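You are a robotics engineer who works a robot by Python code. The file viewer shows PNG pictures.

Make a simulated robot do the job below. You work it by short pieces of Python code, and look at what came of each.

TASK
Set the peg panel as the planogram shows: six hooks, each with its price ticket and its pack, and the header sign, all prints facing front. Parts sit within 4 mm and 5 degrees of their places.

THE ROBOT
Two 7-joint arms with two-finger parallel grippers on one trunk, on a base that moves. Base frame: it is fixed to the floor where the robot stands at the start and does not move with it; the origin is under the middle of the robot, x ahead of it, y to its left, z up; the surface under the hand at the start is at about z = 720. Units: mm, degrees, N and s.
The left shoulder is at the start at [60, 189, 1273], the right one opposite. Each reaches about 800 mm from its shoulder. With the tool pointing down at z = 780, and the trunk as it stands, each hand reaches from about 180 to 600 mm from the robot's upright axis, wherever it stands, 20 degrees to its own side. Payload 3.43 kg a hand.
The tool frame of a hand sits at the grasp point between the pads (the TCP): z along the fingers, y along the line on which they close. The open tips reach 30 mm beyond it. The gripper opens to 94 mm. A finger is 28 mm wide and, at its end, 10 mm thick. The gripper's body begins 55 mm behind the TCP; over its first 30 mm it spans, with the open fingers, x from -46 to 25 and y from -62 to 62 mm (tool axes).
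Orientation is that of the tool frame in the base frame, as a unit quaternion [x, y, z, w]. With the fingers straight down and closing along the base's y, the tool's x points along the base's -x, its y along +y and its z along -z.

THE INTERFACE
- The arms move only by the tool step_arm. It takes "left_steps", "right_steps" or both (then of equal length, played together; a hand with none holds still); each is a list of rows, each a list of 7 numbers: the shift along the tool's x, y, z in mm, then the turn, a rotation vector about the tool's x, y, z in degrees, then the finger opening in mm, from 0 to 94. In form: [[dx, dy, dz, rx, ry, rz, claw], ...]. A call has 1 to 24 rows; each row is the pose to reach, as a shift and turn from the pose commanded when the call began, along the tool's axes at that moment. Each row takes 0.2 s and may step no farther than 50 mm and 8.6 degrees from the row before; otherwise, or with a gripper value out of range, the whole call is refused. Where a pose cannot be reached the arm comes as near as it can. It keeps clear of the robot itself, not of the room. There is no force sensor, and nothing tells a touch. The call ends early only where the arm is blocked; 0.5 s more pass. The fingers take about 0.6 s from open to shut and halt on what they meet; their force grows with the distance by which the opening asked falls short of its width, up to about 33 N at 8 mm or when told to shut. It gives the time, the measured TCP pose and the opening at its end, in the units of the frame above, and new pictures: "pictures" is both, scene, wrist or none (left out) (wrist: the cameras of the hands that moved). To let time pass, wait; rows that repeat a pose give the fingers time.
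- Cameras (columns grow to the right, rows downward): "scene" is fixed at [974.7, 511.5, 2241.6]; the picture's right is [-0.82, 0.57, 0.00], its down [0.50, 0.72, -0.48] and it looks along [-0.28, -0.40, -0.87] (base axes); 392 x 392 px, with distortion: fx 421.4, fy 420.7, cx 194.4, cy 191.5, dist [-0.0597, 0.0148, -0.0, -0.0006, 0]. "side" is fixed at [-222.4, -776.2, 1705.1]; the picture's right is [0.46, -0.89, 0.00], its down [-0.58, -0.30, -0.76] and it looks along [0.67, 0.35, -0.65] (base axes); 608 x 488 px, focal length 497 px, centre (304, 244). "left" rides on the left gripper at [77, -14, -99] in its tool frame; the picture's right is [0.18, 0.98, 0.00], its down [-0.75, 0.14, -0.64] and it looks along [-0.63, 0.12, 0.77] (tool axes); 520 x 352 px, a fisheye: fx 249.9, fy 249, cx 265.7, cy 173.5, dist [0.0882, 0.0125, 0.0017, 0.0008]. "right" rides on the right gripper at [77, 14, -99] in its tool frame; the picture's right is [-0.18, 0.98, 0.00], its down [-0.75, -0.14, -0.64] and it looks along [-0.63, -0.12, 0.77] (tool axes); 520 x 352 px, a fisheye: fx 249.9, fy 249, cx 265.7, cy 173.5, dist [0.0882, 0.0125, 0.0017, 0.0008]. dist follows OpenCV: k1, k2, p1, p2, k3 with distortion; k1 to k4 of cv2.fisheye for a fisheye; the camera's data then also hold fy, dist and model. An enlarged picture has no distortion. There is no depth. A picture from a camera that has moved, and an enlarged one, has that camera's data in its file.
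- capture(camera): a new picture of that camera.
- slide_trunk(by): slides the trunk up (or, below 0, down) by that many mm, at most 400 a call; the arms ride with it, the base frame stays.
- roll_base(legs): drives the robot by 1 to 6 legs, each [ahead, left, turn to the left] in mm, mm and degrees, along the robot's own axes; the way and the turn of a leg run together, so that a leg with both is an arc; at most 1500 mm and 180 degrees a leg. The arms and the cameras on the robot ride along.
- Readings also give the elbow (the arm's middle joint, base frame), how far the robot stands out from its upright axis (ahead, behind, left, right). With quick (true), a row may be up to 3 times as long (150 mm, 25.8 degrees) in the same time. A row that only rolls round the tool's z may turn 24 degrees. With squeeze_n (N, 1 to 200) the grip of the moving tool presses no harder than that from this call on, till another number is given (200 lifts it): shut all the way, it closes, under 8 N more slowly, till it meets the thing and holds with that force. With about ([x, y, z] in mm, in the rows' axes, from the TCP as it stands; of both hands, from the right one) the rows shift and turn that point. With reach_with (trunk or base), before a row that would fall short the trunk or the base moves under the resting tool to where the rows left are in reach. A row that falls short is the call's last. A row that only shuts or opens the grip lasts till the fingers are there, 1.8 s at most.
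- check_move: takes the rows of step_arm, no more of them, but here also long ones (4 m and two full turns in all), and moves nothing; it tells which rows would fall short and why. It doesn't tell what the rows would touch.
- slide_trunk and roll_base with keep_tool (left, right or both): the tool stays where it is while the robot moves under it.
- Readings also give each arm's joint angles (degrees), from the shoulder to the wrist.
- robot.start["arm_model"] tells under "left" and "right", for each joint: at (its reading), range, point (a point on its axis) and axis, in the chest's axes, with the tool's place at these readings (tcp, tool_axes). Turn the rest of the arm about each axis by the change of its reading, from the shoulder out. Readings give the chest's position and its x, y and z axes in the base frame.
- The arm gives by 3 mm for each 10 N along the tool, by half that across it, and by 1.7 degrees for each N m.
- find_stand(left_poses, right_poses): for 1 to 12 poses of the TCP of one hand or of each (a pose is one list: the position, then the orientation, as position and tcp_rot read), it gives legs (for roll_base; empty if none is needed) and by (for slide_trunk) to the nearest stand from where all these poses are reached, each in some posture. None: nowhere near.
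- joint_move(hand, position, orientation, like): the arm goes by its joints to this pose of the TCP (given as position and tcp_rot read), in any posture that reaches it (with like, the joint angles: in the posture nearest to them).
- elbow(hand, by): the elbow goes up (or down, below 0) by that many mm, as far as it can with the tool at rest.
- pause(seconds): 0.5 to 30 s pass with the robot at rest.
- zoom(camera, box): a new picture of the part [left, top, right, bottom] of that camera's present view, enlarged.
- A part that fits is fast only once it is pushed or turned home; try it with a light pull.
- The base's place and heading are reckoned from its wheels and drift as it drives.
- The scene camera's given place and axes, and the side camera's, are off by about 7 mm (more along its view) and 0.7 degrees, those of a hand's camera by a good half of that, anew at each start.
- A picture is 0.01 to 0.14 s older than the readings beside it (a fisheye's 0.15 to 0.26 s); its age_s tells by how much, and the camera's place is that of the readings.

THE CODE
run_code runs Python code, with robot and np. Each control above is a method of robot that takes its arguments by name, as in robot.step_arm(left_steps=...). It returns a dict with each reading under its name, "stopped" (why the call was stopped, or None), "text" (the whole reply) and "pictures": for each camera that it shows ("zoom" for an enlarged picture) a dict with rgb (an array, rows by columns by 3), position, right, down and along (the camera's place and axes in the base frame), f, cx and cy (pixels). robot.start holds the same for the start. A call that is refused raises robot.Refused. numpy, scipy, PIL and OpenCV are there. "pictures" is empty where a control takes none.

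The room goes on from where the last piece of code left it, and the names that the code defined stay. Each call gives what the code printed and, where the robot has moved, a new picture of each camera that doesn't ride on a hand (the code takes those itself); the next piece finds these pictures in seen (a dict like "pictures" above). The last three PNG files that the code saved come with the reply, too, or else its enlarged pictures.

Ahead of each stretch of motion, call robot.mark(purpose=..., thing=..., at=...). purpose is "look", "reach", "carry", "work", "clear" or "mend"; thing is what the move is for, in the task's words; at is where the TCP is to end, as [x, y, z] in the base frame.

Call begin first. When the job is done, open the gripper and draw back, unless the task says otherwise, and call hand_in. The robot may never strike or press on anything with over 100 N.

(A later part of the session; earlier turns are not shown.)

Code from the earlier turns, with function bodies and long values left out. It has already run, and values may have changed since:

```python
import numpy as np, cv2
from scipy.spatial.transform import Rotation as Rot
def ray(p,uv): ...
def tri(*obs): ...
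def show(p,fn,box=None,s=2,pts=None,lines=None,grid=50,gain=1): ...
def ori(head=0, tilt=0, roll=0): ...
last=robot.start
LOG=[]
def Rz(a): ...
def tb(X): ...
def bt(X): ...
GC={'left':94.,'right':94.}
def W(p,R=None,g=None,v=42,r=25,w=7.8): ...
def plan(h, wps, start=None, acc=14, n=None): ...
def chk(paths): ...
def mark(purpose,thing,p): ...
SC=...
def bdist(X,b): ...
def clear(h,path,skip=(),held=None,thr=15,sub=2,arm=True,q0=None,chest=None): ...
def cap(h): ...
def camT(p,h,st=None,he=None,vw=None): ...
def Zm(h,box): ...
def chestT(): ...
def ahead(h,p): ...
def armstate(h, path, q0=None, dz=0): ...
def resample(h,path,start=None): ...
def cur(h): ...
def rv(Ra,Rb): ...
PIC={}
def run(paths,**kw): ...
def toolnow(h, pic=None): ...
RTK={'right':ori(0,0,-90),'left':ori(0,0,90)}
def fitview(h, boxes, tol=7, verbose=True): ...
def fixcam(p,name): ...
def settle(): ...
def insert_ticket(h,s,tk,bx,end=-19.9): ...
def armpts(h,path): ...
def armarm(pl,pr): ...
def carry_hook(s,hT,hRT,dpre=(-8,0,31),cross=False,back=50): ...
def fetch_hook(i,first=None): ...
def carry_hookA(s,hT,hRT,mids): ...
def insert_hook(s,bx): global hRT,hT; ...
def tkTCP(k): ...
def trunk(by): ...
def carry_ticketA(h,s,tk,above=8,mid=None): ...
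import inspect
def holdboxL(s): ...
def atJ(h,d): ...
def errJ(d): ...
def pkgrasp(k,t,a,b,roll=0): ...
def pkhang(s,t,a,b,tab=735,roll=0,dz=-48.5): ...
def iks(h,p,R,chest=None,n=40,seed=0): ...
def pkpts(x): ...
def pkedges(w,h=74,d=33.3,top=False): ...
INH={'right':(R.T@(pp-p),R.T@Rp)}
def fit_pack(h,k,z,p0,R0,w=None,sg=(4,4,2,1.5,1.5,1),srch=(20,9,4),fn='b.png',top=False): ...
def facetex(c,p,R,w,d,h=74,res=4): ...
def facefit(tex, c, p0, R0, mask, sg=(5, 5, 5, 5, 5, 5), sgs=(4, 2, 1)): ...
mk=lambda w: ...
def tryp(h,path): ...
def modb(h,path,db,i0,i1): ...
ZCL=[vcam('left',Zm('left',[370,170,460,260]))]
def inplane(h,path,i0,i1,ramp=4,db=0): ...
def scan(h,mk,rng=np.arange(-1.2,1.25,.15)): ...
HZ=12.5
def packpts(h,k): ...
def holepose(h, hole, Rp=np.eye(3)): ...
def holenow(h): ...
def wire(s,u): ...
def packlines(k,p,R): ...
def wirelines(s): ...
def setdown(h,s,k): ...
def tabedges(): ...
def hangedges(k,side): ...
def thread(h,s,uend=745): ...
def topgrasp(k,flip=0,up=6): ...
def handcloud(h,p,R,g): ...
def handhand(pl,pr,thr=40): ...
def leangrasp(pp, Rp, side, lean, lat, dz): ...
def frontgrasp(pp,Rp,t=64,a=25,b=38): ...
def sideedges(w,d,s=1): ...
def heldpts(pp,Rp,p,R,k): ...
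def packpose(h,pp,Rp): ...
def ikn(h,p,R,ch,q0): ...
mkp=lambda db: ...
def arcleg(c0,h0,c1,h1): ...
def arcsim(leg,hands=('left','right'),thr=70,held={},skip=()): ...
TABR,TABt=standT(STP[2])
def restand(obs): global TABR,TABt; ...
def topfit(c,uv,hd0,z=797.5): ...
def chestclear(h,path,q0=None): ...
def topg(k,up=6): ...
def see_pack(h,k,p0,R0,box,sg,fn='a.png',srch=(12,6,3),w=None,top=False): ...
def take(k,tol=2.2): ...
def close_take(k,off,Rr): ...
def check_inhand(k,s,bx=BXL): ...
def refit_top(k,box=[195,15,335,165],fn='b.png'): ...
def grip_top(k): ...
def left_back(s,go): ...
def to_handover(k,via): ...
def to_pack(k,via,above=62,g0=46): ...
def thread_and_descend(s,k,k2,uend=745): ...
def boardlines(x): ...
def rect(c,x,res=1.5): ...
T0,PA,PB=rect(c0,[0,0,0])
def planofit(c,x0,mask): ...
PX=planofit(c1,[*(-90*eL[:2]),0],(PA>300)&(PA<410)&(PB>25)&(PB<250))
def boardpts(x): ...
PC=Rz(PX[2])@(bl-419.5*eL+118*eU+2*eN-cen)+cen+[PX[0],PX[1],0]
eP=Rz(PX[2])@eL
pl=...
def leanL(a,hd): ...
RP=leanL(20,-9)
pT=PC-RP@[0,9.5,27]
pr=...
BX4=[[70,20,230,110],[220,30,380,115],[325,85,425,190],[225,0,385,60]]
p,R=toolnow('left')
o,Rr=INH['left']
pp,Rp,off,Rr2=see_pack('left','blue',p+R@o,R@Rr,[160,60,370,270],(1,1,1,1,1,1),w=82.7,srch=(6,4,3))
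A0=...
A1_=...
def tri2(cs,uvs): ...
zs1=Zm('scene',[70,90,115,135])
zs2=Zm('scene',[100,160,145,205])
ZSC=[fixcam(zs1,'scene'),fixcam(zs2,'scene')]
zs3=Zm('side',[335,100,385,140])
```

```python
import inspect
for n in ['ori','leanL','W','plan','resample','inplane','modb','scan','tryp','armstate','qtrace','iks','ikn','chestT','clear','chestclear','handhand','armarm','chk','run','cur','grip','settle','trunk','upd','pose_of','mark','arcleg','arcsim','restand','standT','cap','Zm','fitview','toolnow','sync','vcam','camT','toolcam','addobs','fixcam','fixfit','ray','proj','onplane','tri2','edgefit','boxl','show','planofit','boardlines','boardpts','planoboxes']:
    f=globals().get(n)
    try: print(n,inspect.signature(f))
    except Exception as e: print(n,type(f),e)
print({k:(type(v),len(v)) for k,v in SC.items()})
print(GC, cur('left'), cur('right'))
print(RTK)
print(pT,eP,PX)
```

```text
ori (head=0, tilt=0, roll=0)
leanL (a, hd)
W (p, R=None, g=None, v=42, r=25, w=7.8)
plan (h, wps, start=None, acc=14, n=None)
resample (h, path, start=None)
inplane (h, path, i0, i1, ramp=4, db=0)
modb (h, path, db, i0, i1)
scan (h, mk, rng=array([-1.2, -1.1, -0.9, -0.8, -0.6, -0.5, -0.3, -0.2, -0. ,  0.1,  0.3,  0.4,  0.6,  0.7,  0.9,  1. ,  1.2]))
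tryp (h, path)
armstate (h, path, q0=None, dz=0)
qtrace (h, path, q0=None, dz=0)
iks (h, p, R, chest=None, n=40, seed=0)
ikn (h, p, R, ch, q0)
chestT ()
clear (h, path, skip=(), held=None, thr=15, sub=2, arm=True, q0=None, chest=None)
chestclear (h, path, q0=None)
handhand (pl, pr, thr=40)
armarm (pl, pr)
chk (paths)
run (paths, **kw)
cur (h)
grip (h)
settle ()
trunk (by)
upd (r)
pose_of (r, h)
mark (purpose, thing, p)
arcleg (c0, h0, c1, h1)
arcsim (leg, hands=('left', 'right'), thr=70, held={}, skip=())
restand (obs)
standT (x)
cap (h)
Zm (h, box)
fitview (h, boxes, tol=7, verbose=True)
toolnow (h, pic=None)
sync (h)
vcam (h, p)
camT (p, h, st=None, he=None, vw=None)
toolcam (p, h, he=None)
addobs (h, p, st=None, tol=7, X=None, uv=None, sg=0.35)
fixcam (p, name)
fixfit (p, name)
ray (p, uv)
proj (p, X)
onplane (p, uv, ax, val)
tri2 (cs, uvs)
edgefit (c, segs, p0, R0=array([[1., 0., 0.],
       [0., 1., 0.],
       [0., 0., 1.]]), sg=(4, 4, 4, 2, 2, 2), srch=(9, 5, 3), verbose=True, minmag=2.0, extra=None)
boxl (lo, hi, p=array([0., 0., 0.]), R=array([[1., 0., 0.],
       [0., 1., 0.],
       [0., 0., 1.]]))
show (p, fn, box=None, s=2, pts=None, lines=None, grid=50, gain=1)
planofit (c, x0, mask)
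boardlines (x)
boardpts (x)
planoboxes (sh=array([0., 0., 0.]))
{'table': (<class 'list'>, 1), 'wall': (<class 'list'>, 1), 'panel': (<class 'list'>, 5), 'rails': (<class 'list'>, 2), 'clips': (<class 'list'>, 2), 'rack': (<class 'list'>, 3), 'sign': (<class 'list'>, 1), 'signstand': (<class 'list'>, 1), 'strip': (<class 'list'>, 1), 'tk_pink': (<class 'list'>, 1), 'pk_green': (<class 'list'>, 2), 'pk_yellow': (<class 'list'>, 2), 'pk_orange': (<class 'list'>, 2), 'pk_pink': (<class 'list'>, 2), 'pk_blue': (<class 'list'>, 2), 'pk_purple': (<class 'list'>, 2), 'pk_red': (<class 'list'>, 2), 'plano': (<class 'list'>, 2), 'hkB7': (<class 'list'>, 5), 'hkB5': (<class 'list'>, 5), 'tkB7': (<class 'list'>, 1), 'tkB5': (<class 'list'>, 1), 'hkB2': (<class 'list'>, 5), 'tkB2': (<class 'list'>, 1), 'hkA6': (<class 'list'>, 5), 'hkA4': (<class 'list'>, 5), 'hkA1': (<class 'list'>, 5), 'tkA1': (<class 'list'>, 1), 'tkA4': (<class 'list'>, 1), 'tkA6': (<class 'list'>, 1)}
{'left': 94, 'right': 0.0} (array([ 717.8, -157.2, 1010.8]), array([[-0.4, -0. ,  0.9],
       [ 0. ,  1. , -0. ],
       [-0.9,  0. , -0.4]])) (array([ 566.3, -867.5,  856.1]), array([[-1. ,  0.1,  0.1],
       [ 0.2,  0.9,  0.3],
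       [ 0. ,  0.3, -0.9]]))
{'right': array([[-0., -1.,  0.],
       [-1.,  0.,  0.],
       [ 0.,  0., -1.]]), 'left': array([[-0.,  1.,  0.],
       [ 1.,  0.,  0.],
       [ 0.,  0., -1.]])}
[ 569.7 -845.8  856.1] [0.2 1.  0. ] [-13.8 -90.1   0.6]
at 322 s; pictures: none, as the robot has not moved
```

```python
import dis
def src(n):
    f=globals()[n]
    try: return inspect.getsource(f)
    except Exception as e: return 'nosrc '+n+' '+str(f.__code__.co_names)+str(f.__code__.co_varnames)
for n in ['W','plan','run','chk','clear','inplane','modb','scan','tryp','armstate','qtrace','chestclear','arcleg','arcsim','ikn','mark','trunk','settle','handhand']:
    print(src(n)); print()
print(SC['plano'],SC['sign'],SC['signstand'],SC['clips'],SC['panel'],SC['rack'])
```

```text
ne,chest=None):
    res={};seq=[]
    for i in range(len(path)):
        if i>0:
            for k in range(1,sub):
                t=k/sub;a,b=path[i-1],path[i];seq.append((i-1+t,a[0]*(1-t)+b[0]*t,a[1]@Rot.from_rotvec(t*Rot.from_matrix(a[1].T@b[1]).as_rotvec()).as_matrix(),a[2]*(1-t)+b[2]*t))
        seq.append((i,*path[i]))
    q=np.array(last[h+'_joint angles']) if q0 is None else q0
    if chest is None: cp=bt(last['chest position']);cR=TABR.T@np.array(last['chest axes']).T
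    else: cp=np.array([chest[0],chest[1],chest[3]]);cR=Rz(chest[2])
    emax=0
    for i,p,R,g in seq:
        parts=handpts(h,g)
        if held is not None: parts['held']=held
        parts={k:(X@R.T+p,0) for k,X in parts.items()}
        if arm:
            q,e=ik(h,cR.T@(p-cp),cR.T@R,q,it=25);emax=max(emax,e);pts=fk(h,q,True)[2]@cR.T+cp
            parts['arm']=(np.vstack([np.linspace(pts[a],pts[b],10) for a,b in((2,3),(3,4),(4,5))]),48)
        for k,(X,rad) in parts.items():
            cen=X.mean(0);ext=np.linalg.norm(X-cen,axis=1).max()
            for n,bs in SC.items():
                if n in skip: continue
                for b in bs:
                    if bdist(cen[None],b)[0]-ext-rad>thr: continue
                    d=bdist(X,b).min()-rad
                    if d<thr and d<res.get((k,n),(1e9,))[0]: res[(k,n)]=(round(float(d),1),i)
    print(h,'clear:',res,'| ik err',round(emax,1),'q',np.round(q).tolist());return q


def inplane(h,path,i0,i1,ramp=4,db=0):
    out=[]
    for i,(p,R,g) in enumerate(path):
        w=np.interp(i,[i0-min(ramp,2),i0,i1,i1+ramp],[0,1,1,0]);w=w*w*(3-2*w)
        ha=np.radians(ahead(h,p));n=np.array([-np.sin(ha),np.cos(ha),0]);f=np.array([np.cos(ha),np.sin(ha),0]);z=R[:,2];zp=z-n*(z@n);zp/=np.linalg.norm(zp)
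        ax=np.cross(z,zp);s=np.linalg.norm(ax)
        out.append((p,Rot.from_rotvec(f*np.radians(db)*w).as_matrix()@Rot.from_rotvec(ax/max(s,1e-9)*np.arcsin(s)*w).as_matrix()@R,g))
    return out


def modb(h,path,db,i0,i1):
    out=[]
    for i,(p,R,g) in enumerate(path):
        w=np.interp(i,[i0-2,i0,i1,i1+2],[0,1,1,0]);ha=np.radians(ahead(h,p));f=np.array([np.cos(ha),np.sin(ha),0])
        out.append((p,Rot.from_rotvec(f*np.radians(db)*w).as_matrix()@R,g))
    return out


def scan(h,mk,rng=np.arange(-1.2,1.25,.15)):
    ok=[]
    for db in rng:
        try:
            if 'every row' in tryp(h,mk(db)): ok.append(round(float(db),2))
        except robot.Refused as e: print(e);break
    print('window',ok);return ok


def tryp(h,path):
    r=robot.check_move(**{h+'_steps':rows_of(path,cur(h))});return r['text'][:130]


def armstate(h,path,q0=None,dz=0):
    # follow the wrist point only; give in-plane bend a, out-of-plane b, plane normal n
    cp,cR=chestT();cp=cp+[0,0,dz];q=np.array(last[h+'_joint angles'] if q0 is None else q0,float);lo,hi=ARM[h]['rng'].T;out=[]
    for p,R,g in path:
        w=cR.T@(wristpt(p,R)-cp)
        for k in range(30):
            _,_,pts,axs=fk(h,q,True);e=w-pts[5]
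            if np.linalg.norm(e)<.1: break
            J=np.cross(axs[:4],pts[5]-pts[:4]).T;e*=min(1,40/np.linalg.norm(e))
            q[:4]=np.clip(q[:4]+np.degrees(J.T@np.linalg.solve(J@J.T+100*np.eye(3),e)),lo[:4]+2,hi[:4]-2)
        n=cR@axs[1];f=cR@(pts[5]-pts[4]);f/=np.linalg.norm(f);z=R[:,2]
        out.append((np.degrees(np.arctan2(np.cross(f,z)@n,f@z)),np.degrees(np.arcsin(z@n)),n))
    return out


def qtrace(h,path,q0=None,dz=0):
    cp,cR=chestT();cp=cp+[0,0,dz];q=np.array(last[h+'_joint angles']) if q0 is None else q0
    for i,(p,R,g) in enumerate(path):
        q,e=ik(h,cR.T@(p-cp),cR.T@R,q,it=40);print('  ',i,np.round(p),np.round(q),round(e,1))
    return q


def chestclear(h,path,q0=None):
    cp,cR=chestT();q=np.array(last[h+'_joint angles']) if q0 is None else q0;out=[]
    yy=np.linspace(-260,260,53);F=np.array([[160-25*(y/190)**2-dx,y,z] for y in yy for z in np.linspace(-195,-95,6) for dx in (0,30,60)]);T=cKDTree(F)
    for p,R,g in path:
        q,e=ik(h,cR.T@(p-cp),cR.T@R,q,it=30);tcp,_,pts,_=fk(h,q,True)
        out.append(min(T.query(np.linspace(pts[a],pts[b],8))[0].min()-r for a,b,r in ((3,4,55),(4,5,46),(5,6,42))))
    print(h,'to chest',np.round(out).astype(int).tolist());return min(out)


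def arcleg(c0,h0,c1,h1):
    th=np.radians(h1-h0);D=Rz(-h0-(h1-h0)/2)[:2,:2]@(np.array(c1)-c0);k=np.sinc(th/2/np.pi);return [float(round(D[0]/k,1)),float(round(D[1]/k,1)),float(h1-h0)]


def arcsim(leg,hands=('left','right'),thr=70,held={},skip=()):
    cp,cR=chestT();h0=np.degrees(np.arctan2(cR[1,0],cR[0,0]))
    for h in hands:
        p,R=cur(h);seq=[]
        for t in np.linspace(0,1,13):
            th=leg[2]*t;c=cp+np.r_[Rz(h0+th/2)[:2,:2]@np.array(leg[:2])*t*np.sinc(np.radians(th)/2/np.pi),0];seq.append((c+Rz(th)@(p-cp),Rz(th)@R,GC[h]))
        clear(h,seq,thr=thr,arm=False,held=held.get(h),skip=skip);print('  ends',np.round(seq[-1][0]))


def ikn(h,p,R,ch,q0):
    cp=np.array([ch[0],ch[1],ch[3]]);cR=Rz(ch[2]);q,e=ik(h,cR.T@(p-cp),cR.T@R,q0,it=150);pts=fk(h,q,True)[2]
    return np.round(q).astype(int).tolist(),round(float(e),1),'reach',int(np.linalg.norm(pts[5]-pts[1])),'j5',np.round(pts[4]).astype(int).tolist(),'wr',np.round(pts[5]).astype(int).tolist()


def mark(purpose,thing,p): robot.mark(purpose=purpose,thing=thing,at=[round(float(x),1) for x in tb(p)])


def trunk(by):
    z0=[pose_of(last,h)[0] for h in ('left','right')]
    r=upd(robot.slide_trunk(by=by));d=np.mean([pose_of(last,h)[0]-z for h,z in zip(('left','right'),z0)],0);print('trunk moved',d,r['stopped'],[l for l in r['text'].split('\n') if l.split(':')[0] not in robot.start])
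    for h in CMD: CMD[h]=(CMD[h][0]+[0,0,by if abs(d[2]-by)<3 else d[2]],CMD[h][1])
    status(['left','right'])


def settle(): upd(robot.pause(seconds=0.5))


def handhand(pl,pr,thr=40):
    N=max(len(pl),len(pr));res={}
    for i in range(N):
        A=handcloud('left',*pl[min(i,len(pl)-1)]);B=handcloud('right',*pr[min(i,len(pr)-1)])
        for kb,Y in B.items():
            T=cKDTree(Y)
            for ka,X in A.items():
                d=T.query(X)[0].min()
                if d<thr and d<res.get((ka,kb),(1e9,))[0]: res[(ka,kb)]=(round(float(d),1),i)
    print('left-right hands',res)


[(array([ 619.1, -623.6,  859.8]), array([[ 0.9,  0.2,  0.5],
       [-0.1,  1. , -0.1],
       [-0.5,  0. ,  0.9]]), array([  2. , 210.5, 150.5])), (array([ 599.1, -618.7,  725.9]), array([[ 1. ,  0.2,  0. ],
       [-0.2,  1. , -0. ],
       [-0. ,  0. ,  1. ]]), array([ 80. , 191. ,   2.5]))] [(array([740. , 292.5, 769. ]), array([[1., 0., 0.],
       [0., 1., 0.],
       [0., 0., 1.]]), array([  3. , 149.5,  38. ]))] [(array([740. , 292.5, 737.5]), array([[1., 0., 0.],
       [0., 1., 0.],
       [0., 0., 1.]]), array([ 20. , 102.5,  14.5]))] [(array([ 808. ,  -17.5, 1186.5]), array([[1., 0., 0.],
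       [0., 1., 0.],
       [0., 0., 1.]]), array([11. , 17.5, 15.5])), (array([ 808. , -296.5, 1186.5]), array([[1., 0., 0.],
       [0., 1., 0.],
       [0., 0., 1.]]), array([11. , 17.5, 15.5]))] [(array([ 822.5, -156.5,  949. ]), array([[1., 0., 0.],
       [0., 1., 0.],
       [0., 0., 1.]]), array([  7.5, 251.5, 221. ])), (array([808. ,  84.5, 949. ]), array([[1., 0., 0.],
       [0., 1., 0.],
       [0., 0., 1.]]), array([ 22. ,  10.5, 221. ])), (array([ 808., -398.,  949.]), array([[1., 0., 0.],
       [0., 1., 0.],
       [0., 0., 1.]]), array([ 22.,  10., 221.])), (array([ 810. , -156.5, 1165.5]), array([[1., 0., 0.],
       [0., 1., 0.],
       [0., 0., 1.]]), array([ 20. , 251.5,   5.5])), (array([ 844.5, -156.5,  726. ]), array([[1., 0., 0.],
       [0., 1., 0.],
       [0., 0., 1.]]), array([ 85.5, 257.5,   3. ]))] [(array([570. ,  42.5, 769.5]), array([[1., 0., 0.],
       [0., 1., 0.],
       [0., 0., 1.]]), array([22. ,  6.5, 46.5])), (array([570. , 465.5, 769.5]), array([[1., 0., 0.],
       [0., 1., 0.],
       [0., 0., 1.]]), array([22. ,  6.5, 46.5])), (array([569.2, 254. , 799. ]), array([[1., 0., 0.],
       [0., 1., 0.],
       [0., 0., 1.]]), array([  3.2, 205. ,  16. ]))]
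at 322 s; pictures: none, as the robot has not moved
```

```python
cp,cR=chestT();h0=np.degrees(np.arctan2(cR[1,0],cR[0,0]));print(cp,h0)
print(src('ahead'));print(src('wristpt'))
print(SC['pk_blue'],SC['pk_green'],SC['pk_yellow'],SC['hkA4'],SC['tkA4'])
# candidate stands
for c1 in [(335,-205),(345,-205),(345,-180),(340,-230)]:
  print(c1)
  for nm,p,z in [('pre',(740,291,900),1305),('grasp',(740,291,816),1305),('lift',(740,291,929),1418),('above',(801.5,-157.3,1297),1418),('home',(801.5,-157.3,1257),1418)]:
    print('  ',nm,ikn('left',np.array(p,float),RTK['left'],(c1[0],c1[1],0,z),np.array([0,50,60,70,0,20,0.])))
show(fixcam(cap('scene'),'scene'),'a.png',s=2);show(fixcam(cap('side'),'side'),'b.png',s=1.5)
```

```text
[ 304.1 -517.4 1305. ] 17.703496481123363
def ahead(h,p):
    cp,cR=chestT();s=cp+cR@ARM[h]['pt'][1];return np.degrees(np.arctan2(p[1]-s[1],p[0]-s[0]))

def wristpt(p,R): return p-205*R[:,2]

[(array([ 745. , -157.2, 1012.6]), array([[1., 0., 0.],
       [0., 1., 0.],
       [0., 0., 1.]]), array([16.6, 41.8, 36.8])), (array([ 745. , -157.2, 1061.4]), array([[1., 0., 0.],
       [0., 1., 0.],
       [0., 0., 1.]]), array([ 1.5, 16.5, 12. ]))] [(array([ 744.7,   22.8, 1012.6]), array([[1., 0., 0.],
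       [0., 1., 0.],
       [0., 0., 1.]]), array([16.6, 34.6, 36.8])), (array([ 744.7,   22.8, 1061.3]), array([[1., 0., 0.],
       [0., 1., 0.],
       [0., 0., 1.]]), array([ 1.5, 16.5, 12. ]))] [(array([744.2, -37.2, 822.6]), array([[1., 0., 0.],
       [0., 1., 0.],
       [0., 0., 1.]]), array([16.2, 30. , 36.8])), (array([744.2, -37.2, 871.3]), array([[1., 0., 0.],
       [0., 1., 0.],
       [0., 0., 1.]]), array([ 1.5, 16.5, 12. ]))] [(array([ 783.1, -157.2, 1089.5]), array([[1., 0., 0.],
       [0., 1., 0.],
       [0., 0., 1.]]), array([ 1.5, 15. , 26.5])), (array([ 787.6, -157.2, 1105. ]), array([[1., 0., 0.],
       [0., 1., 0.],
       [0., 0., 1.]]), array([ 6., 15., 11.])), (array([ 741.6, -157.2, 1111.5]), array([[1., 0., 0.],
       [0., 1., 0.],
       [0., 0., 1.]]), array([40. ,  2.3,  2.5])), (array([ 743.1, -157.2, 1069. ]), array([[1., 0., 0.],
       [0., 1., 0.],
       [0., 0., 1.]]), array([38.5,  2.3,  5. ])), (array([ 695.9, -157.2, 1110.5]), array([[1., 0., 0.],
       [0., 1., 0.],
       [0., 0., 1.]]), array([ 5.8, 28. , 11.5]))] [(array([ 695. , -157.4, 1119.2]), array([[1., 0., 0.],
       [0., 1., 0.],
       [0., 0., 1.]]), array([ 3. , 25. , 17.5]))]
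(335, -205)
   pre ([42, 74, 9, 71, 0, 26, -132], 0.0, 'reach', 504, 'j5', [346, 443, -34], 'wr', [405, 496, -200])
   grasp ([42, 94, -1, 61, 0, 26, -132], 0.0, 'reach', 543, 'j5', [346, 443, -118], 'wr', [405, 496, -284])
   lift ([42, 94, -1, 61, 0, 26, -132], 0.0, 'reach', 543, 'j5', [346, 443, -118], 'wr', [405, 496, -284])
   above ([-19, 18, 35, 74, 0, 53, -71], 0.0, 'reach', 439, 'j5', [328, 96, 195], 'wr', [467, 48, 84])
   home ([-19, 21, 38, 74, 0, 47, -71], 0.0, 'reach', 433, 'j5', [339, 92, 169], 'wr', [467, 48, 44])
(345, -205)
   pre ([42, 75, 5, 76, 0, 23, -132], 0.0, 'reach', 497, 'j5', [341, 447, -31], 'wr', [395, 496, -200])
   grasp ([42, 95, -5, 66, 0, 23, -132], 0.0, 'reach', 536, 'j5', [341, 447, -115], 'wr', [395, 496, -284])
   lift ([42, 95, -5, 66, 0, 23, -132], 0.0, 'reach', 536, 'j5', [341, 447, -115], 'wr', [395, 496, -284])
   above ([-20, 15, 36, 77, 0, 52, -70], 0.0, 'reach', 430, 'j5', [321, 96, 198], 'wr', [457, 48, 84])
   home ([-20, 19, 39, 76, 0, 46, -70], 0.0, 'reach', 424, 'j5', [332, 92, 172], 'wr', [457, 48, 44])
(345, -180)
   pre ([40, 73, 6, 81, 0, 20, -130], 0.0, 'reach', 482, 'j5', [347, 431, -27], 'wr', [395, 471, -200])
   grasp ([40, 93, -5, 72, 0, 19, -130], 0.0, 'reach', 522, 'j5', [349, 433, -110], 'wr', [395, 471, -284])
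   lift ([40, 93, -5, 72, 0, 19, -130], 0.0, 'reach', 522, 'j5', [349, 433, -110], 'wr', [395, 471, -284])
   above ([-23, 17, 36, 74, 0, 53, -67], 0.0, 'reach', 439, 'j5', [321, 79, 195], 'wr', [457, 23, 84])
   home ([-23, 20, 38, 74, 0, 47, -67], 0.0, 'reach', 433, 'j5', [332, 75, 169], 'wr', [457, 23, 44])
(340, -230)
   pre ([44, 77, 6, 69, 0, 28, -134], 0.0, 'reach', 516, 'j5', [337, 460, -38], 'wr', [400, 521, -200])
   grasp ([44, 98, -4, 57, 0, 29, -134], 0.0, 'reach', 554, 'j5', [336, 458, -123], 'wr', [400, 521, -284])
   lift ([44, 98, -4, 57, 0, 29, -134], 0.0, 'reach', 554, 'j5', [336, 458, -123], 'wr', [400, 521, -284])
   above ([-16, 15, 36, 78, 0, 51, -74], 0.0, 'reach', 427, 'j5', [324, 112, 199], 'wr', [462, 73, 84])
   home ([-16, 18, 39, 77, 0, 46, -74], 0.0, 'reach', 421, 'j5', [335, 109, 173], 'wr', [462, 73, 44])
at 322 s; pictures: a.png, b.png
```

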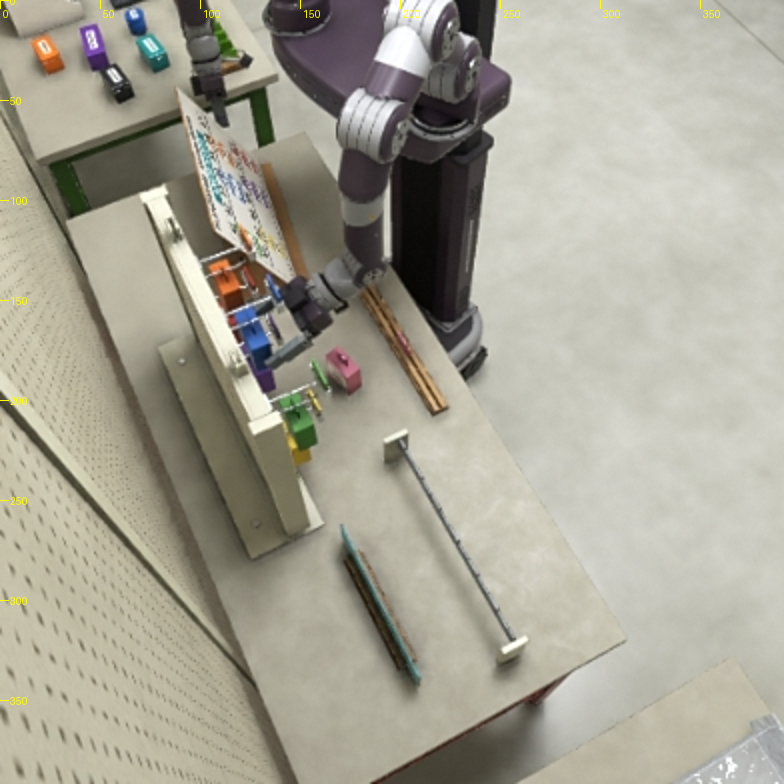

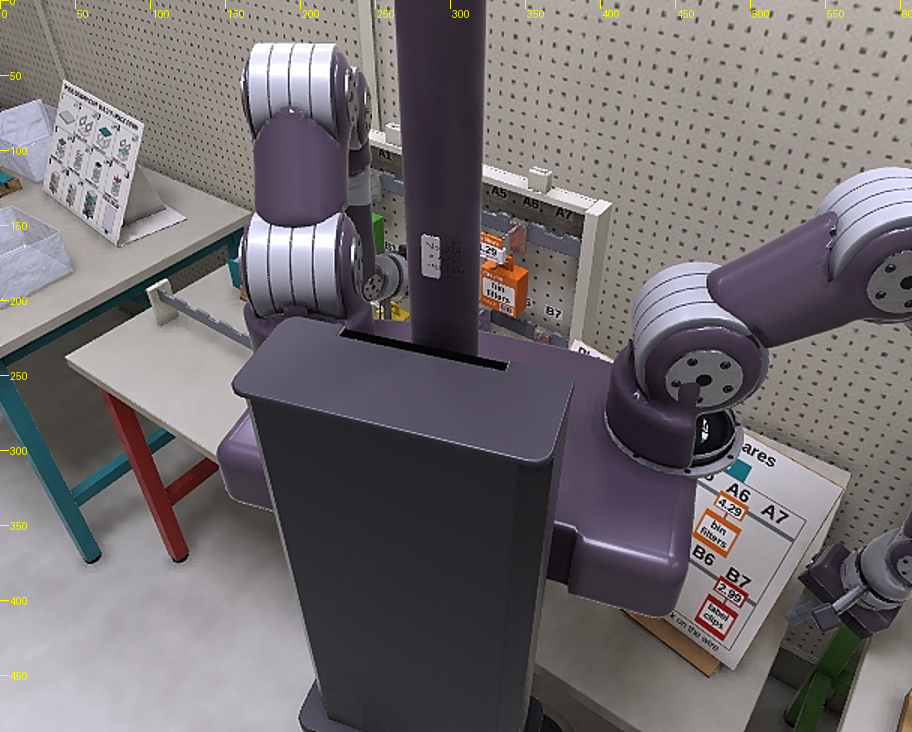

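```python
prev=None
for L in LOG:
    c=np.round(bt(L['chest position']));
    if prev is None or np.linalg.norm(c-prev)>15: print(L['time'] if 'time' in L else '',c,np.round(np.degrees(np.arctan2(*(TABR.T@np.array(L['chest axes'][0]))[1::-1])),1));prev=c
print(last['text'])
print(SC['table'])
```

```text
[ 206. -201. 1275.] 0.0
 [ 207. -202. 1260.] 0.0
 [ 208. -204. 1351.] 0.0
 [ 207. -200. 1209.] 0.0
 [ 209. -200. 1305.] 0.0
 [ 305. -515. 1303.] 17.7
t: 322.2
left_position: [688.3, -251.4, 1008.1]
left_tcp_rot: [0.063, 0.845, -0.037, 0.53]
left_grip_width: 93.9
left_joint angles: [17.2, 33.7, 69.2, 74.6, -35.8, -62.4, 1.4]
left_elbow: [465.7, -246.8, 1366.4]
right_position: [437.8, -931.0, 855.9]
right_tcp_rot: [0.146, 0.974, 0.171, 0.026]
right_grip_width: 0.0
right_joint angles: [79.4, 49.7, 60.3, 70.3, 38.0, 19.7, -90.8]
right_elbow: [404.3, -963.1, 1316.8]
left joints allow a turn about the tool's z of: [180.0, -170.0]
trunk travel left (down, up): [-873.0, 117.0]
robot x, y, heading: [228.3, -546.8, 10.0]
stands out: [554.0, 263.0, 320.0, 534.0]
chest position: [226.9, -547.7, 1302.6]
chest axes: [[0.9861, 0.166, -0.0008], [-0.166, 0.9861, 0.0008], [0.0009, -0.0007, 1.0]]
[(array([ 675.5, -157. ,  706.8]), array([[1., 0., 0.],
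       [0., 1., 0.],
       [0., 0., 1.]]), array([304.5, 694. ,  16.8]))]
at 322 s; pictures: none, as the robot has not moved
```

```python
def Rx(a): return Rot.from_euler('x',a,degrees=True).as_matrix()
for c1 in [(305,-150),(320,-150),(320,-100),(305,-50),(335,-205)]:
 for a in (0,12,20):
  Rs=Rx(-a)@RTK['left'];print(c1,a)
  for nm,p,z in [('grasp',(740,291,816),1305),('above',(801.5,-157.3,1294),1418),('home',(801.5,-157.3,1257),1418)]:
    print('  ',nm,ikn('left',np.array(p,float),Rs,(c1[0],c1[1],0,z),np.array([0,50,60,70,0,20,-70.]))[:4])
```

```text
(305, -150) 0
   grasp ([34, 82, 27, 43, 0, 28, -124], 0.0, 'reach', 534)
   above ([-24, 50, -17, 93, 0, 53, -66], 2.7, 'reach', 482)
   home ([-24, 36, 22, 70, 0, 52, -66], 0.0, 'reach', 481)
(305, -150) 12
   grasp ([38, 89, 25, 31, 14, 44, -138], 0.0, 'reach', 558)
   above ([-19, 25, 33, 66, 14, 53, -79], 0.0, 'reach', 470)
   home ([-19, 27, 37, 65, 15, 49, -80], 0.0, 'reach', 465)
(305, -150) 20
   grasp ([41, 104, -3, 42, 19, 52, -144], 0.0, 'reach', 577)
   above ([-16, 22, 37, 66, 25, 51, -89], 0.0, 'reach', 460)
   home ([-16, 25, 40, 65, 27, 47, -92], 0.0, 'reach', 456)
(320, -150) 0
   grasp ([35, 79, 29, 47, 0, 25, -125], 0.0, 'reach', 524)
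   above ([-25, 39, 2, 87, 0, 52, -65], 0.0, 'reach', 472)
   home ([-25, 28, 35, 65, 0, 52, -65], 0.0, 'reach', 468)
(320, -150) 12
   grasp ([39, 85, 28, 35, 14, 41, -141], 0.0, 'reach', 548)
   above ([-20, 21, 36, 68, 15, 51, -79], 0.0, 'reach', 456)
   home ([-20, 24, 38, 68, 16, 47, -80], 0.0, 'reach', 451)
(320, -150) 20
   grasp ([42, 96, 12, 37, 19, 51, -146], 0.0, 'reach', 567)
   above ([-17, 19, 39, 69, 25, 50, -89], 0.0, 'reach', 446)
   home ([-17, 22, 42, 68, 27, 45, -92], 0.0, 'reach', 442)
(320, -100) 0
   grasp ([29, 74, 35, 51, 0, 19, -119], 0.0, 'reach', 502)
   above ([-30, 43, -2, 85, 0, 51, -60], 8.2, 'reach', 485)
   home ([-30, 42, 12, 74, 0, 52, -60], 0.0, 'reach', 491)
(320, -100) 12
   grasp ([34, 78, 35, 41, 18, 34, -140], 0.0, 'reach', 523)
   above ([-26, 26, 33, 64, 14, 52, -72], 0.0, 'reach', 475)
   home ([-26, 29, 36, 64, 15, 48, -74], 0.0, 'reach', 470)
(320, -100) 20
   grasp ([37, 83, 34, 33, 23, 45, -145], 0.0, 'reach', 540)
   above ([-23, 23, 37, 65, 25, 49, -83], 0.0, 'reach', 462)
   home ([-23, 26, 39, 65, 26, 45, -85], 0.0, 'reach', 458)
(305, -50) 0
   grasp ([22, 72, 39, 51, 0, 19, -112], 0.0, 'reach', 495)
   above ([-34, 50, -6, 79, 0, 52, -56], 19.6, 'reach', 509)
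   home ([-34, 57, -10, 78, 0, 51, -56], 12.0, 'reach', 514)
(305, -50) 12
   grasp ([27, 75, 40, 42, 21, 31, -136], 0.0, 'reach', 512)
   above ([-30, 49, -2, 75, 13, 53, -67], 0.0, 'reach', 511)
   home ([-30, 38, 30, 54, 13, 53, -67], 0.0, 'reach', 507)
(305, -50) 20
   grasp ([31, 79, 39, 34, 26, 41, -143], 0.0, 'reach', 528)
   above ([-27, 32, 31, 57, 23, 52, -75], 0.0, 'reach', 497)
   home ([-27, 35, 34, 56, 24, 48, -78], 0.0, 'reach', 493)
(335, -205) 0
   grasp ([42, 85, 23, 43, 0, 29, -132], 0.0, 'reach', 543)
   above ([-19, 17, 36, 74, 0, 53, -71], 0.0, 'reach', 438)
   home ([-19, 20, 39, 73, 0, 47, -71], 0.0, 'reach', 433)
(335, -205) 12
   grasp ([45, 94, 18, 28, 11, 49, -143], 0.0, 'reach', 570)
   above ([-14, 14, 39, 75, 16, 49, -86], 0.0, 'reach', 426)
   home ([-14, 17, 42, 75, 17, 44, -88], 0.0, 'reach', 421)
(335, -205) 20
   grasp ([47, 100, 0, 46, 18, 46, -151], 17.6, 'reach', 568)
   above ([-10, 13, 42, 75, 26, 49, -97], 0.0, 'reach', 419)
   home ([-10, 16, 46, 74, 29, 45, -101], 0.0, 'reach', 414)
at 322 s; pictures: none, as the robot has not moved
```

```python
c=fixcam(Zm('scene',[170,30,270,200]),'scene')
cp,cR=chestT();o=np.array([cp[0],cp[1],0.])
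ln=[np.array([[371,-851,723.5],[371,0,723.5]])]
for x in (-50,0):
    ln.append(np.array([[x,-120,723],[x,120,723]])@cR.T+o)
ln.append(np.array([[0,0,0],[0,0,1100]])@cR.T+o)
print(c['rgb'].shape)
show(c,'a.png',s=1.6,lines=ln,gain=1.8)
show(c,'b.png',s=1.6,gain=2.2)
```

```text
(392, 392, 3)
at 322 s; pictures: a.png, b.png
```

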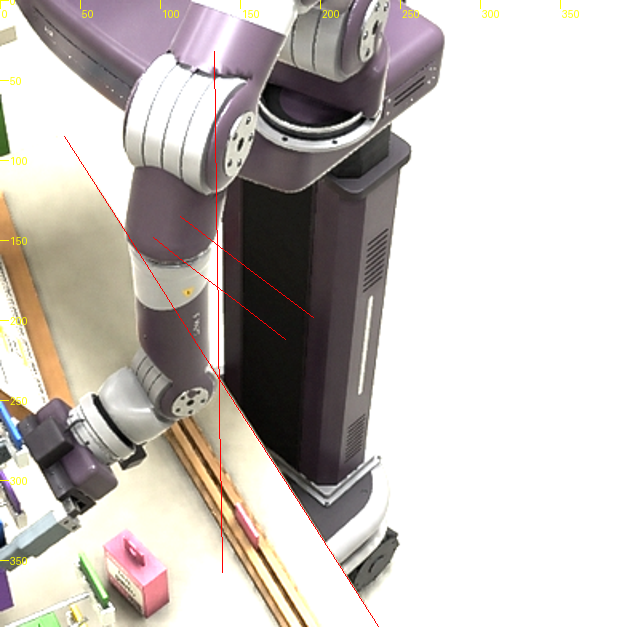

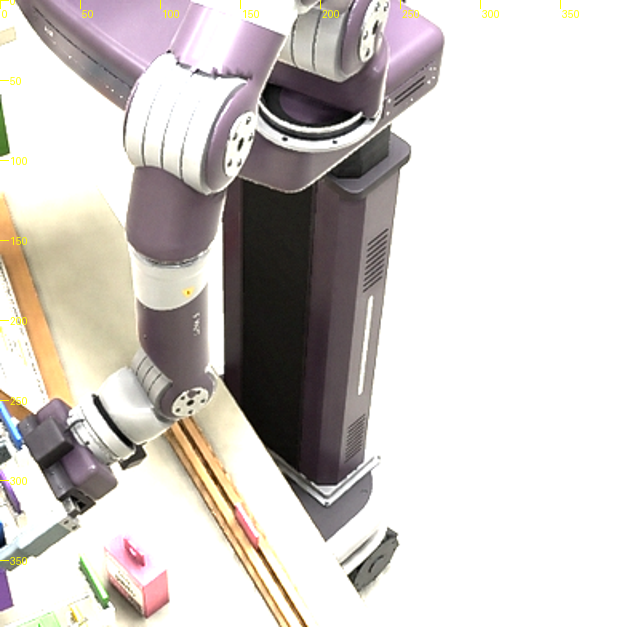

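```python
for uv in [(172/1.6,190/1.6),(171/1.6,240/1.6)]:
    o_,d_=ray(c,uv);t=((cp-o_)@cR[:,1])/(d_@cR[:,1]);print(cR.T@(o_+t*d_-cp))
C1=np.array([340.,-195.]);leg=arcleg(cp[:2],h0,C1,0.);print(leg)
def pre(p,R):  # pose now that becomes (p,R) after the roll
    return np.r_[cp[:2],0]+Rz(h0)@(np.array(p,float)-np.r_[C1,0]),Rz(h0)@R
pl,Rl=pre((690,240,930),RTK['left']);print(pl)
p0,R0=cur('left')
wps=[W(p0+[-62,0,0],R0,94,v=22,r=20),W((600,-100,1000),ori(ahead('left',(600,-100,1000))-0,25),70,w=7.6,r=50),W((560,-50,975),ori(-15,0),50,w=7.6,r=50),W(pl,Rl,30,w=7.6)]
pth=plan('left',wps);print(len(pth))
for i,(s,(p,R,g)) in enumerate(zip(armstate('left',pth),pth)): print(i,np.round(p),round(s[0],1),round(s[1],1),round(g))
```

```text
[  77.5    0.  -352.1]
[  83.     0.  -429.3]
[85.5, 314.3, -17.703496481123363]
[505.2   3.4 930. ]
27
0 [ 709. -157. 1011.] -57.6 -32.0 94
1 [ 688. -157. 1011.] -59.5 -34.3 94
2 [ 667. -157. 1011.] -60.9 -36.7 94
3 [ 653. -154. 1010.] -60.0 -36.0 93
4 [ 645. -147. 1009.] -55.4 -30.3 90
5 [ 637. -138. 1007.] -49.9 -24.0 86
6 [ 629. -130. 1006.] -43.6 -18.1 83
7 [ 621. -122. 1004.] -36.6 -12.5 79
8 [ 613. -114. 1003.] -29.0 -7.4 76
9 [ 606. -106. 1001.] -21.1 -3.5 72
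10 [599. -98. 999.] -14.2 -2.2 69
11 [593. -91. 996.] -8.5 -3.0 66
12 [588. -84. 992.] -3.1 -4.2 64
13 [582. -78. 989.] 2.3 -4.7 61
14 [577. -71. 986.] 7.7 -4.4 58
15 [572. -64. 982.] 12.8 -3.6 56
16 [566. -58. 979.] 17.7 -2.3 53
17 [560. -51. 975.] 21.0 -1.1 50
18 [554. -44. 970.] 22.3 -0.3 48
19 [547. -37. 964.] 22.1 -0.2 45
20 [539. -30. 958.] 21.7 -0.2 42
21 [532. -23. 952.] 21.4 -0.2 40
22 [525. -16. 946.] 21.1 -0.2 37
23 [518.  -9. 940.] 21.0 -0.2 35
24 [511.  -2. 935.] 20.9 -0.2 32
25 [507.   2. 931.] 20.8 -0.2 31
26 [505.   3. 930.] 20.8 -0.2 30
at 322 s; pictures: none, as the robot has not moved
```

```python
for uv in [(172,190),(171,240)]:
    o_,d_=ray(c,uv);t=((cp-o_)@cR[:,1])/(d_@cR[:,1]);print(cR.T@(o_+t*d_-cp))
def mkL(db):
    a1=ahead('left',(612,-115,1003));a2=ahead('left',(575,-70,985))
    wps=[W(p0+[-62,0,0],R0,94,v=24,r=20),W((612,-115,1003),ori(a1,28),70,w=7.7,r=50),W((575,-70,985),ori(a2-14,2),50,w=7.7,r=40),W(pl,Rl,30,w=7.7)]
    pth=plan('left',wps)
    st=armstate('left',pth);k=[i for i in range(1,len(st)) if st[i-1][0]<0<=st[i][0]][0]
    return resample('left',inplane('left',pth,k-2,k+1,3,db))
pth=mkL(0);print(len(pth))
for i,(s,(p,R,g)) in enumerate(zip(armstate('left',pth),pth)): print(i,np.round(p),round(s[0],1),round(s[1],1),round(g))
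```

```text
[-100.6    0.  -698.5]
[-103.1    0.  -879.7]
29
0 [ 709. -157. 1011.] -57.6 -32.0 94
1 [ 688. -157. 1011.] -59.5 -34.4 94
2 [ 665. -157. 1011.] -60.9 -36.8 94
3 [ 652. -154. 1010.] -59.6 -35.1 92
4 [ 646. -148. 1009.] -54.8 -28.4 89
5 [ 639. -141. 1008.] -49.3 -21.7 85
6 [ 632. -134. 1007.] -42.8 -15.4 81
7 [ 625. -128. 1005.] -35.6 -9.6 77
8 [ 622. -124. 1005.] -31.8 -5.9 75
9 [ 618. -121. 1004.] -27.7 -2.4 74
10 [ 610. -112. 1002.] -18.1 -0.2 70
11 [ 601. -101.  998.] -7.3 -0.2 64
12 [590. -88. 992.] 4.2 -0.2 58
13 [580. -76. 987.] 14.5 -0.2 52
14 [572. -67. 983.] 19.6 -0.4 49
15 [567. -61. 978.] 20.1 -0.7 48
16 [561. -56. 974.] 20.0 -1.0 46
17 [556. -50. 970.] 20.0 -1.1 45
18 [551. -45. 966.] 20.0 -1.1 43
19 [546. -39. 962.] 20.1 -1.1 42
20 [540. -34. 958.] 20.1 -1.0 40
21 [535. -28. 954.] 20.2 -1.0 39
22 [530. -22. 949.] 20.3 -0.9 37
23 [525. -17. 945.] 20.4 -0.8 36
24 [519. -11. 941.] 20.5 -0.7 34
25 [514.  -6. 937.] 20.7 -0.5 33
26 [509.  -1. 933.] 20.7 -0.4 31
27 [506.   2. 931.] 20.8 -0.3 30
28 [505.   3. 930.] 20.8 -0.2 30
at 322 s; pictures: none, as the robot has not moved
```

```python
C1=np.array([355.,-195.]);leg=arcleg(cp[:2],h0,C1,0.);print(leg)
pl,Rl=pre((705,235,935),ori(-50,0));print(pl)
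def mkL(db):
    a1=ahead('left',(612,-115,1003));a2=ahead('left',(575,-70,985))
    wps=[W(p0+[-62,0,0],R0,94,v=26,r=20),W((612,-115,1003),ori(a1,28),70,w=7.7,r=50),W((575,-70,985),ori(a2-14,2),50,w=7.7,r=40),W(pl,Rl,34,w=7.7)]
    pth=plan('left',wps)
    st=armstate('left',pth);k=[i for i in range(1,len(st)) if st[i-1][0]<0<=st[i][0]][0]
    return resample('left',inplane('left',pth,k-2,k+1,3,db))
pth=mkL(0);print(len(pth))
if len(pth)<=24: ok=scan('left',mkL)
clear('left',pth,thr=25);chestclear('left',pth)
```

```text
[100.3, 312.0, -17.703496481123363]
[506.7  -1.3 935. ]
23
window [-0.3, -0.0, 0.15, 0.3, 0.45, 0.6]
left clear: {('body', 'hkA4'): (24.7, 0), ('fing', 'pk_orange'): (25.0, 0), ('fing', 'pk_blue'): (5.2, 0)} | ik err 0.5 q [40.0, 73.0, -13.0, 112.0, 2.0, 8.0, -91.0]
left to chest [153, 139, 120, 111, 112, 115, 121, 130, 139, 154, 172, 195, 221, 231, 231, 230, 229, 229, 229, 230, 229, 228, 227]
at 322 s; pictures: scene, side
```

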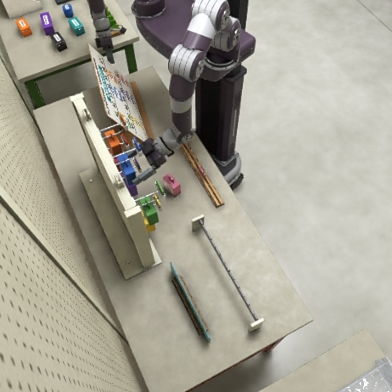

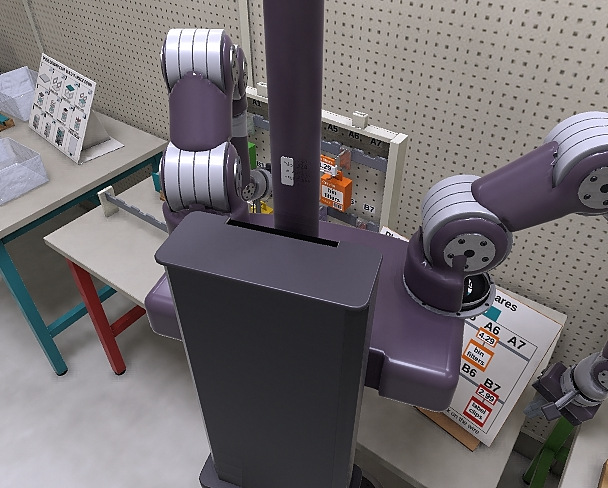

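```python
pth=mkL(0.3)
r=chk({'left':pth})
if 'every row' in r['text']:
    mark('clear','blue pack on hook A4',pl)
    run({'left':pth})
print(last['left_joint angles'])
```

```text
check: 23 rows; every row is in reach
left cmd [506.7  -1.3 935. ] | read [ 2.3  0.  -0.8] [0.08, -0.07, -0.16] | cam [1.2 0.1 2.8] [0.05, -0.04, -0.23] | grip 34.7 q [39, 42, 48, 73, 1, 17, -90]
t 328.0 chest [ 304.1 -517.4 1304.4]
[39.4, 41.9, 47.9, 73.0, 0.8, 17.1, -90.3]
at 328 s; pictures: scene, side
```

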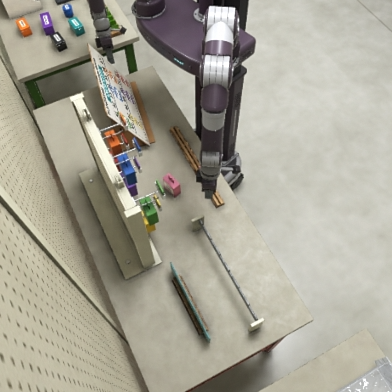

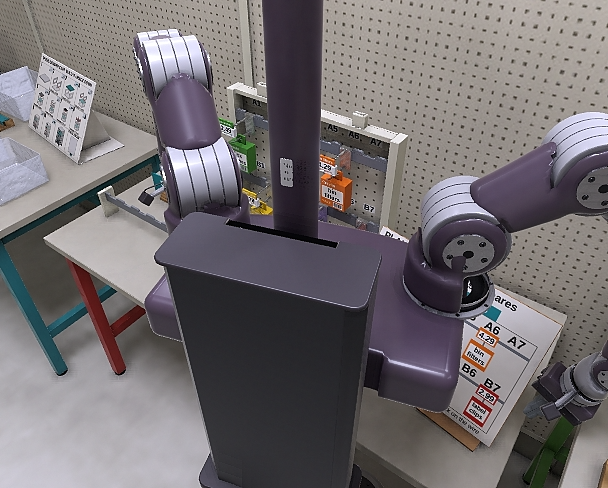

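```python
cs=fixcam(Zm('side',[420,280,590,460]),'side')
mask=(PA>300)&(PA<410)&(PB>25)&(PB<250)
x=planofit(cs,PX,mask)
show(cs,'a.png',s=1.4,lines=boardlines(x))
c2=fixcam(Zm('scene',[75,30,185,200]),'scene');show(c2,'b.png',s=2.2,lines=boardlines(x))
for d in (44,48.5,52):
    xx=np.r_[x[:2]+eP[:2]*d,x[2]];B=boardpts(xx)
    print(d,'net',round(float(np.linalg.norm(xx[:2])),1),{n:round(float(min(bdist(B,b).min() for b in SC[n])),1) for n in ('hkB7','tkB7','pk_red','hkA6','pk_orange','panel','strip')})
print(SC['strip'],SC['pk_red'])
```

```text
planogram centre shift [-13.8 -90.1] = 91.1 mm, turn 0.64 rms 0.15
44 net 47.1 {'hkB7': 11.8, 'tkB7': 14.6, 'pk_red': 59.6, 'hkA6': 125.8, 'pk_orange': 70.6, 'panel': 54.2, 'strip': 120.1}
48.5 net 42.6 {'hkB7': 7.3, 'tkB7': 10.1, 'pk_red': 58.5, 'hkA6': 122.2, 'pk_orange': 66.1, 'panel': 54.1, 'strip': 120.8}
52 net 39.1 {'hkB7': 3.8, 'tkB7': 6.6, 'pk_red': 57.9, 'hkA6': 119.4, 'pk_orange': 62.6, 'panel': 54.2, 'strip': 121.3}
[(array([ 448. , -227.5,  733. ]), array([[1., 0., 0.],
       [0., 1., 0.],
       [0., 0., 1.]]), array([ 19. , 219.5,  10. ]))] [(array([ 744.4, -337.2,  822.6]), array([[1., 0., 0.],
       [0., 1., 0.],
       [0., 0., 1.]]), array([16.5, 29.4, 36.8])), (array([ 744.4, -337.2,  871.3]), array([[1., 0., 0.],
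       [0., 1., 0.],
       [0., 0., 1.]]), array([ 1.5, 16.5, 12. ]))]
at 328 s; pictures: a.png, b.png
```

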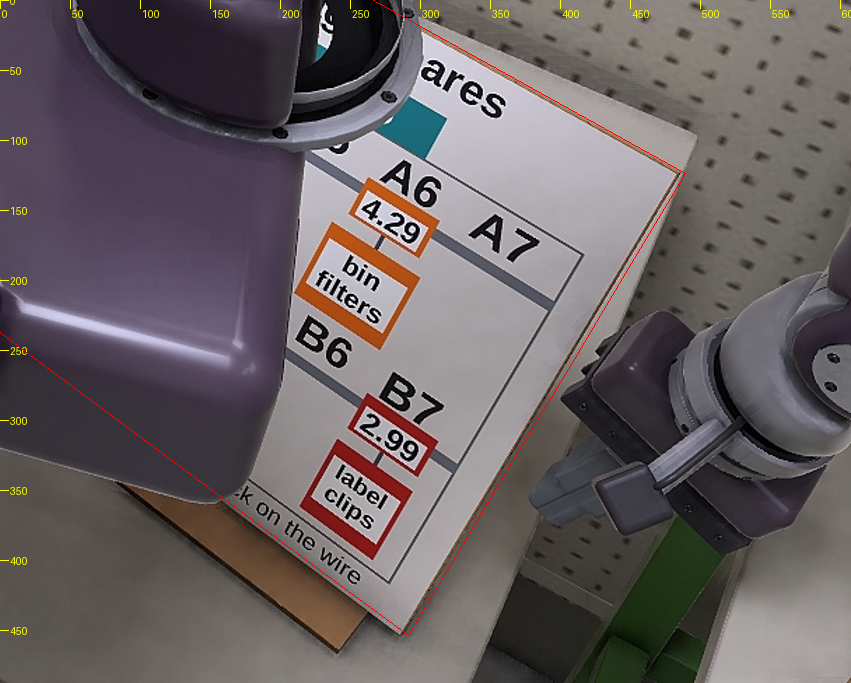

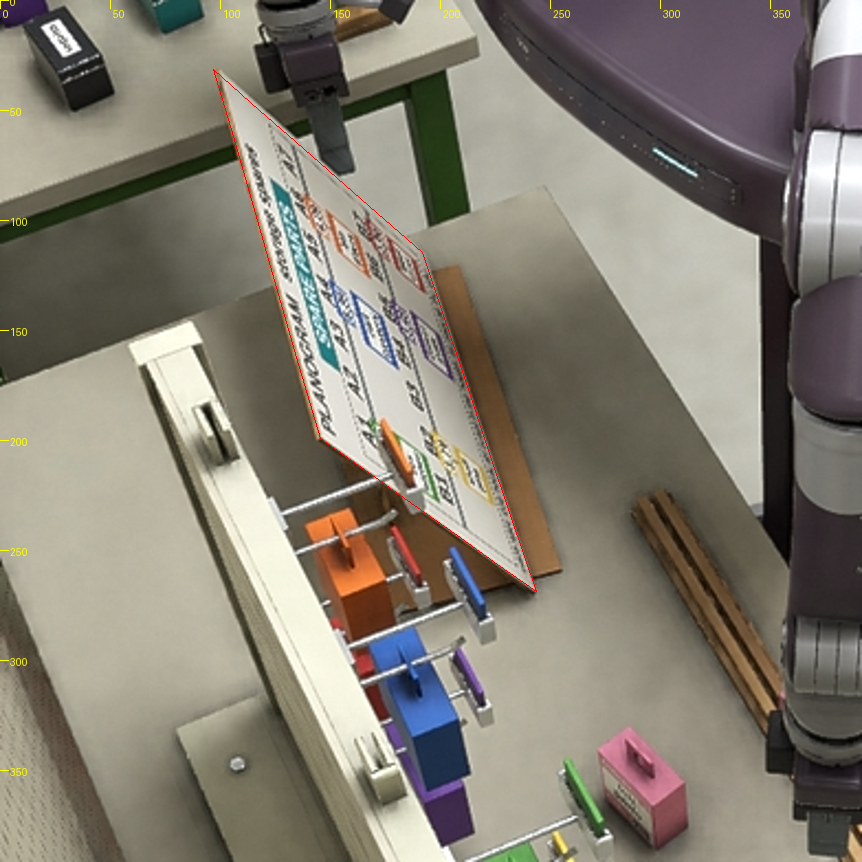

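```python
pe=pT+eP*47.5
pth=plan('right',[W(pT-eP*3,RP,0,v=9,r=0),W(pe,RP,0,v=5.5,r=0)],acc=4)
print(len(pth));clear('right',pth,skip=('plano',),thr=30);chestclear('right',pth)
r=chk({'right':pth})
if 'every row' in r['text']:
    mark('work','planogram stand (push back toward its place)',pe)
    run({'right':pth})
    cs=fixcam(Zm('side',[420,280,590,460]),'side')
    mask=(PA>335)&(PA<410)&(PB>25)&(PB<200)
    x=planofit(cs,np.r_[PX[:2]+eP[:2]*47,PX[2]],mask)
    show(cs,'a.png',s=1.4,lines=boardlines(x))
    c2=fixcam(Zm('scene',[75,30,185,200]),'scene');show(c2,'b.png',s=2.2,lines=boardlines(x))
    B=boardpts(x);print({n:round(float(min(bdist(B,b).min() for b in SC[n])),1) for n in ('hkB7','tkB7')})
```

```text
13
right clear: {} | ik err 0.0 q [69.0, 40.0, 78.0, 66.0, 57.0, 17.0, -101.0]
right to chest [154, 151, 147, 143, 140, 137, 134, 131, 127, 124, 120, 117, 115]
check: 13 rows; every row is in reach
right cmd [ 577.1 -798.9  856.1] | read [-0.   2.2  1.5] [-0.07, 0.17, -0.14] | cam [-0.5  1.5  0.4] [0.02, 0.2, -0.05] | grip 0.0 q [70, 39, 79, 67, 57, 17, -100]
t 331.1 chest [ 304.  -517.1 1304.4]
planogram centre shift [ -4.4 -38.3] = 38.5 mm, turn 0.22 rms 0.58
{'hkB7': 3.4, 'tkB7': 6.3}
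at 331 s; pictures: scene, side, a.png, b.png
```

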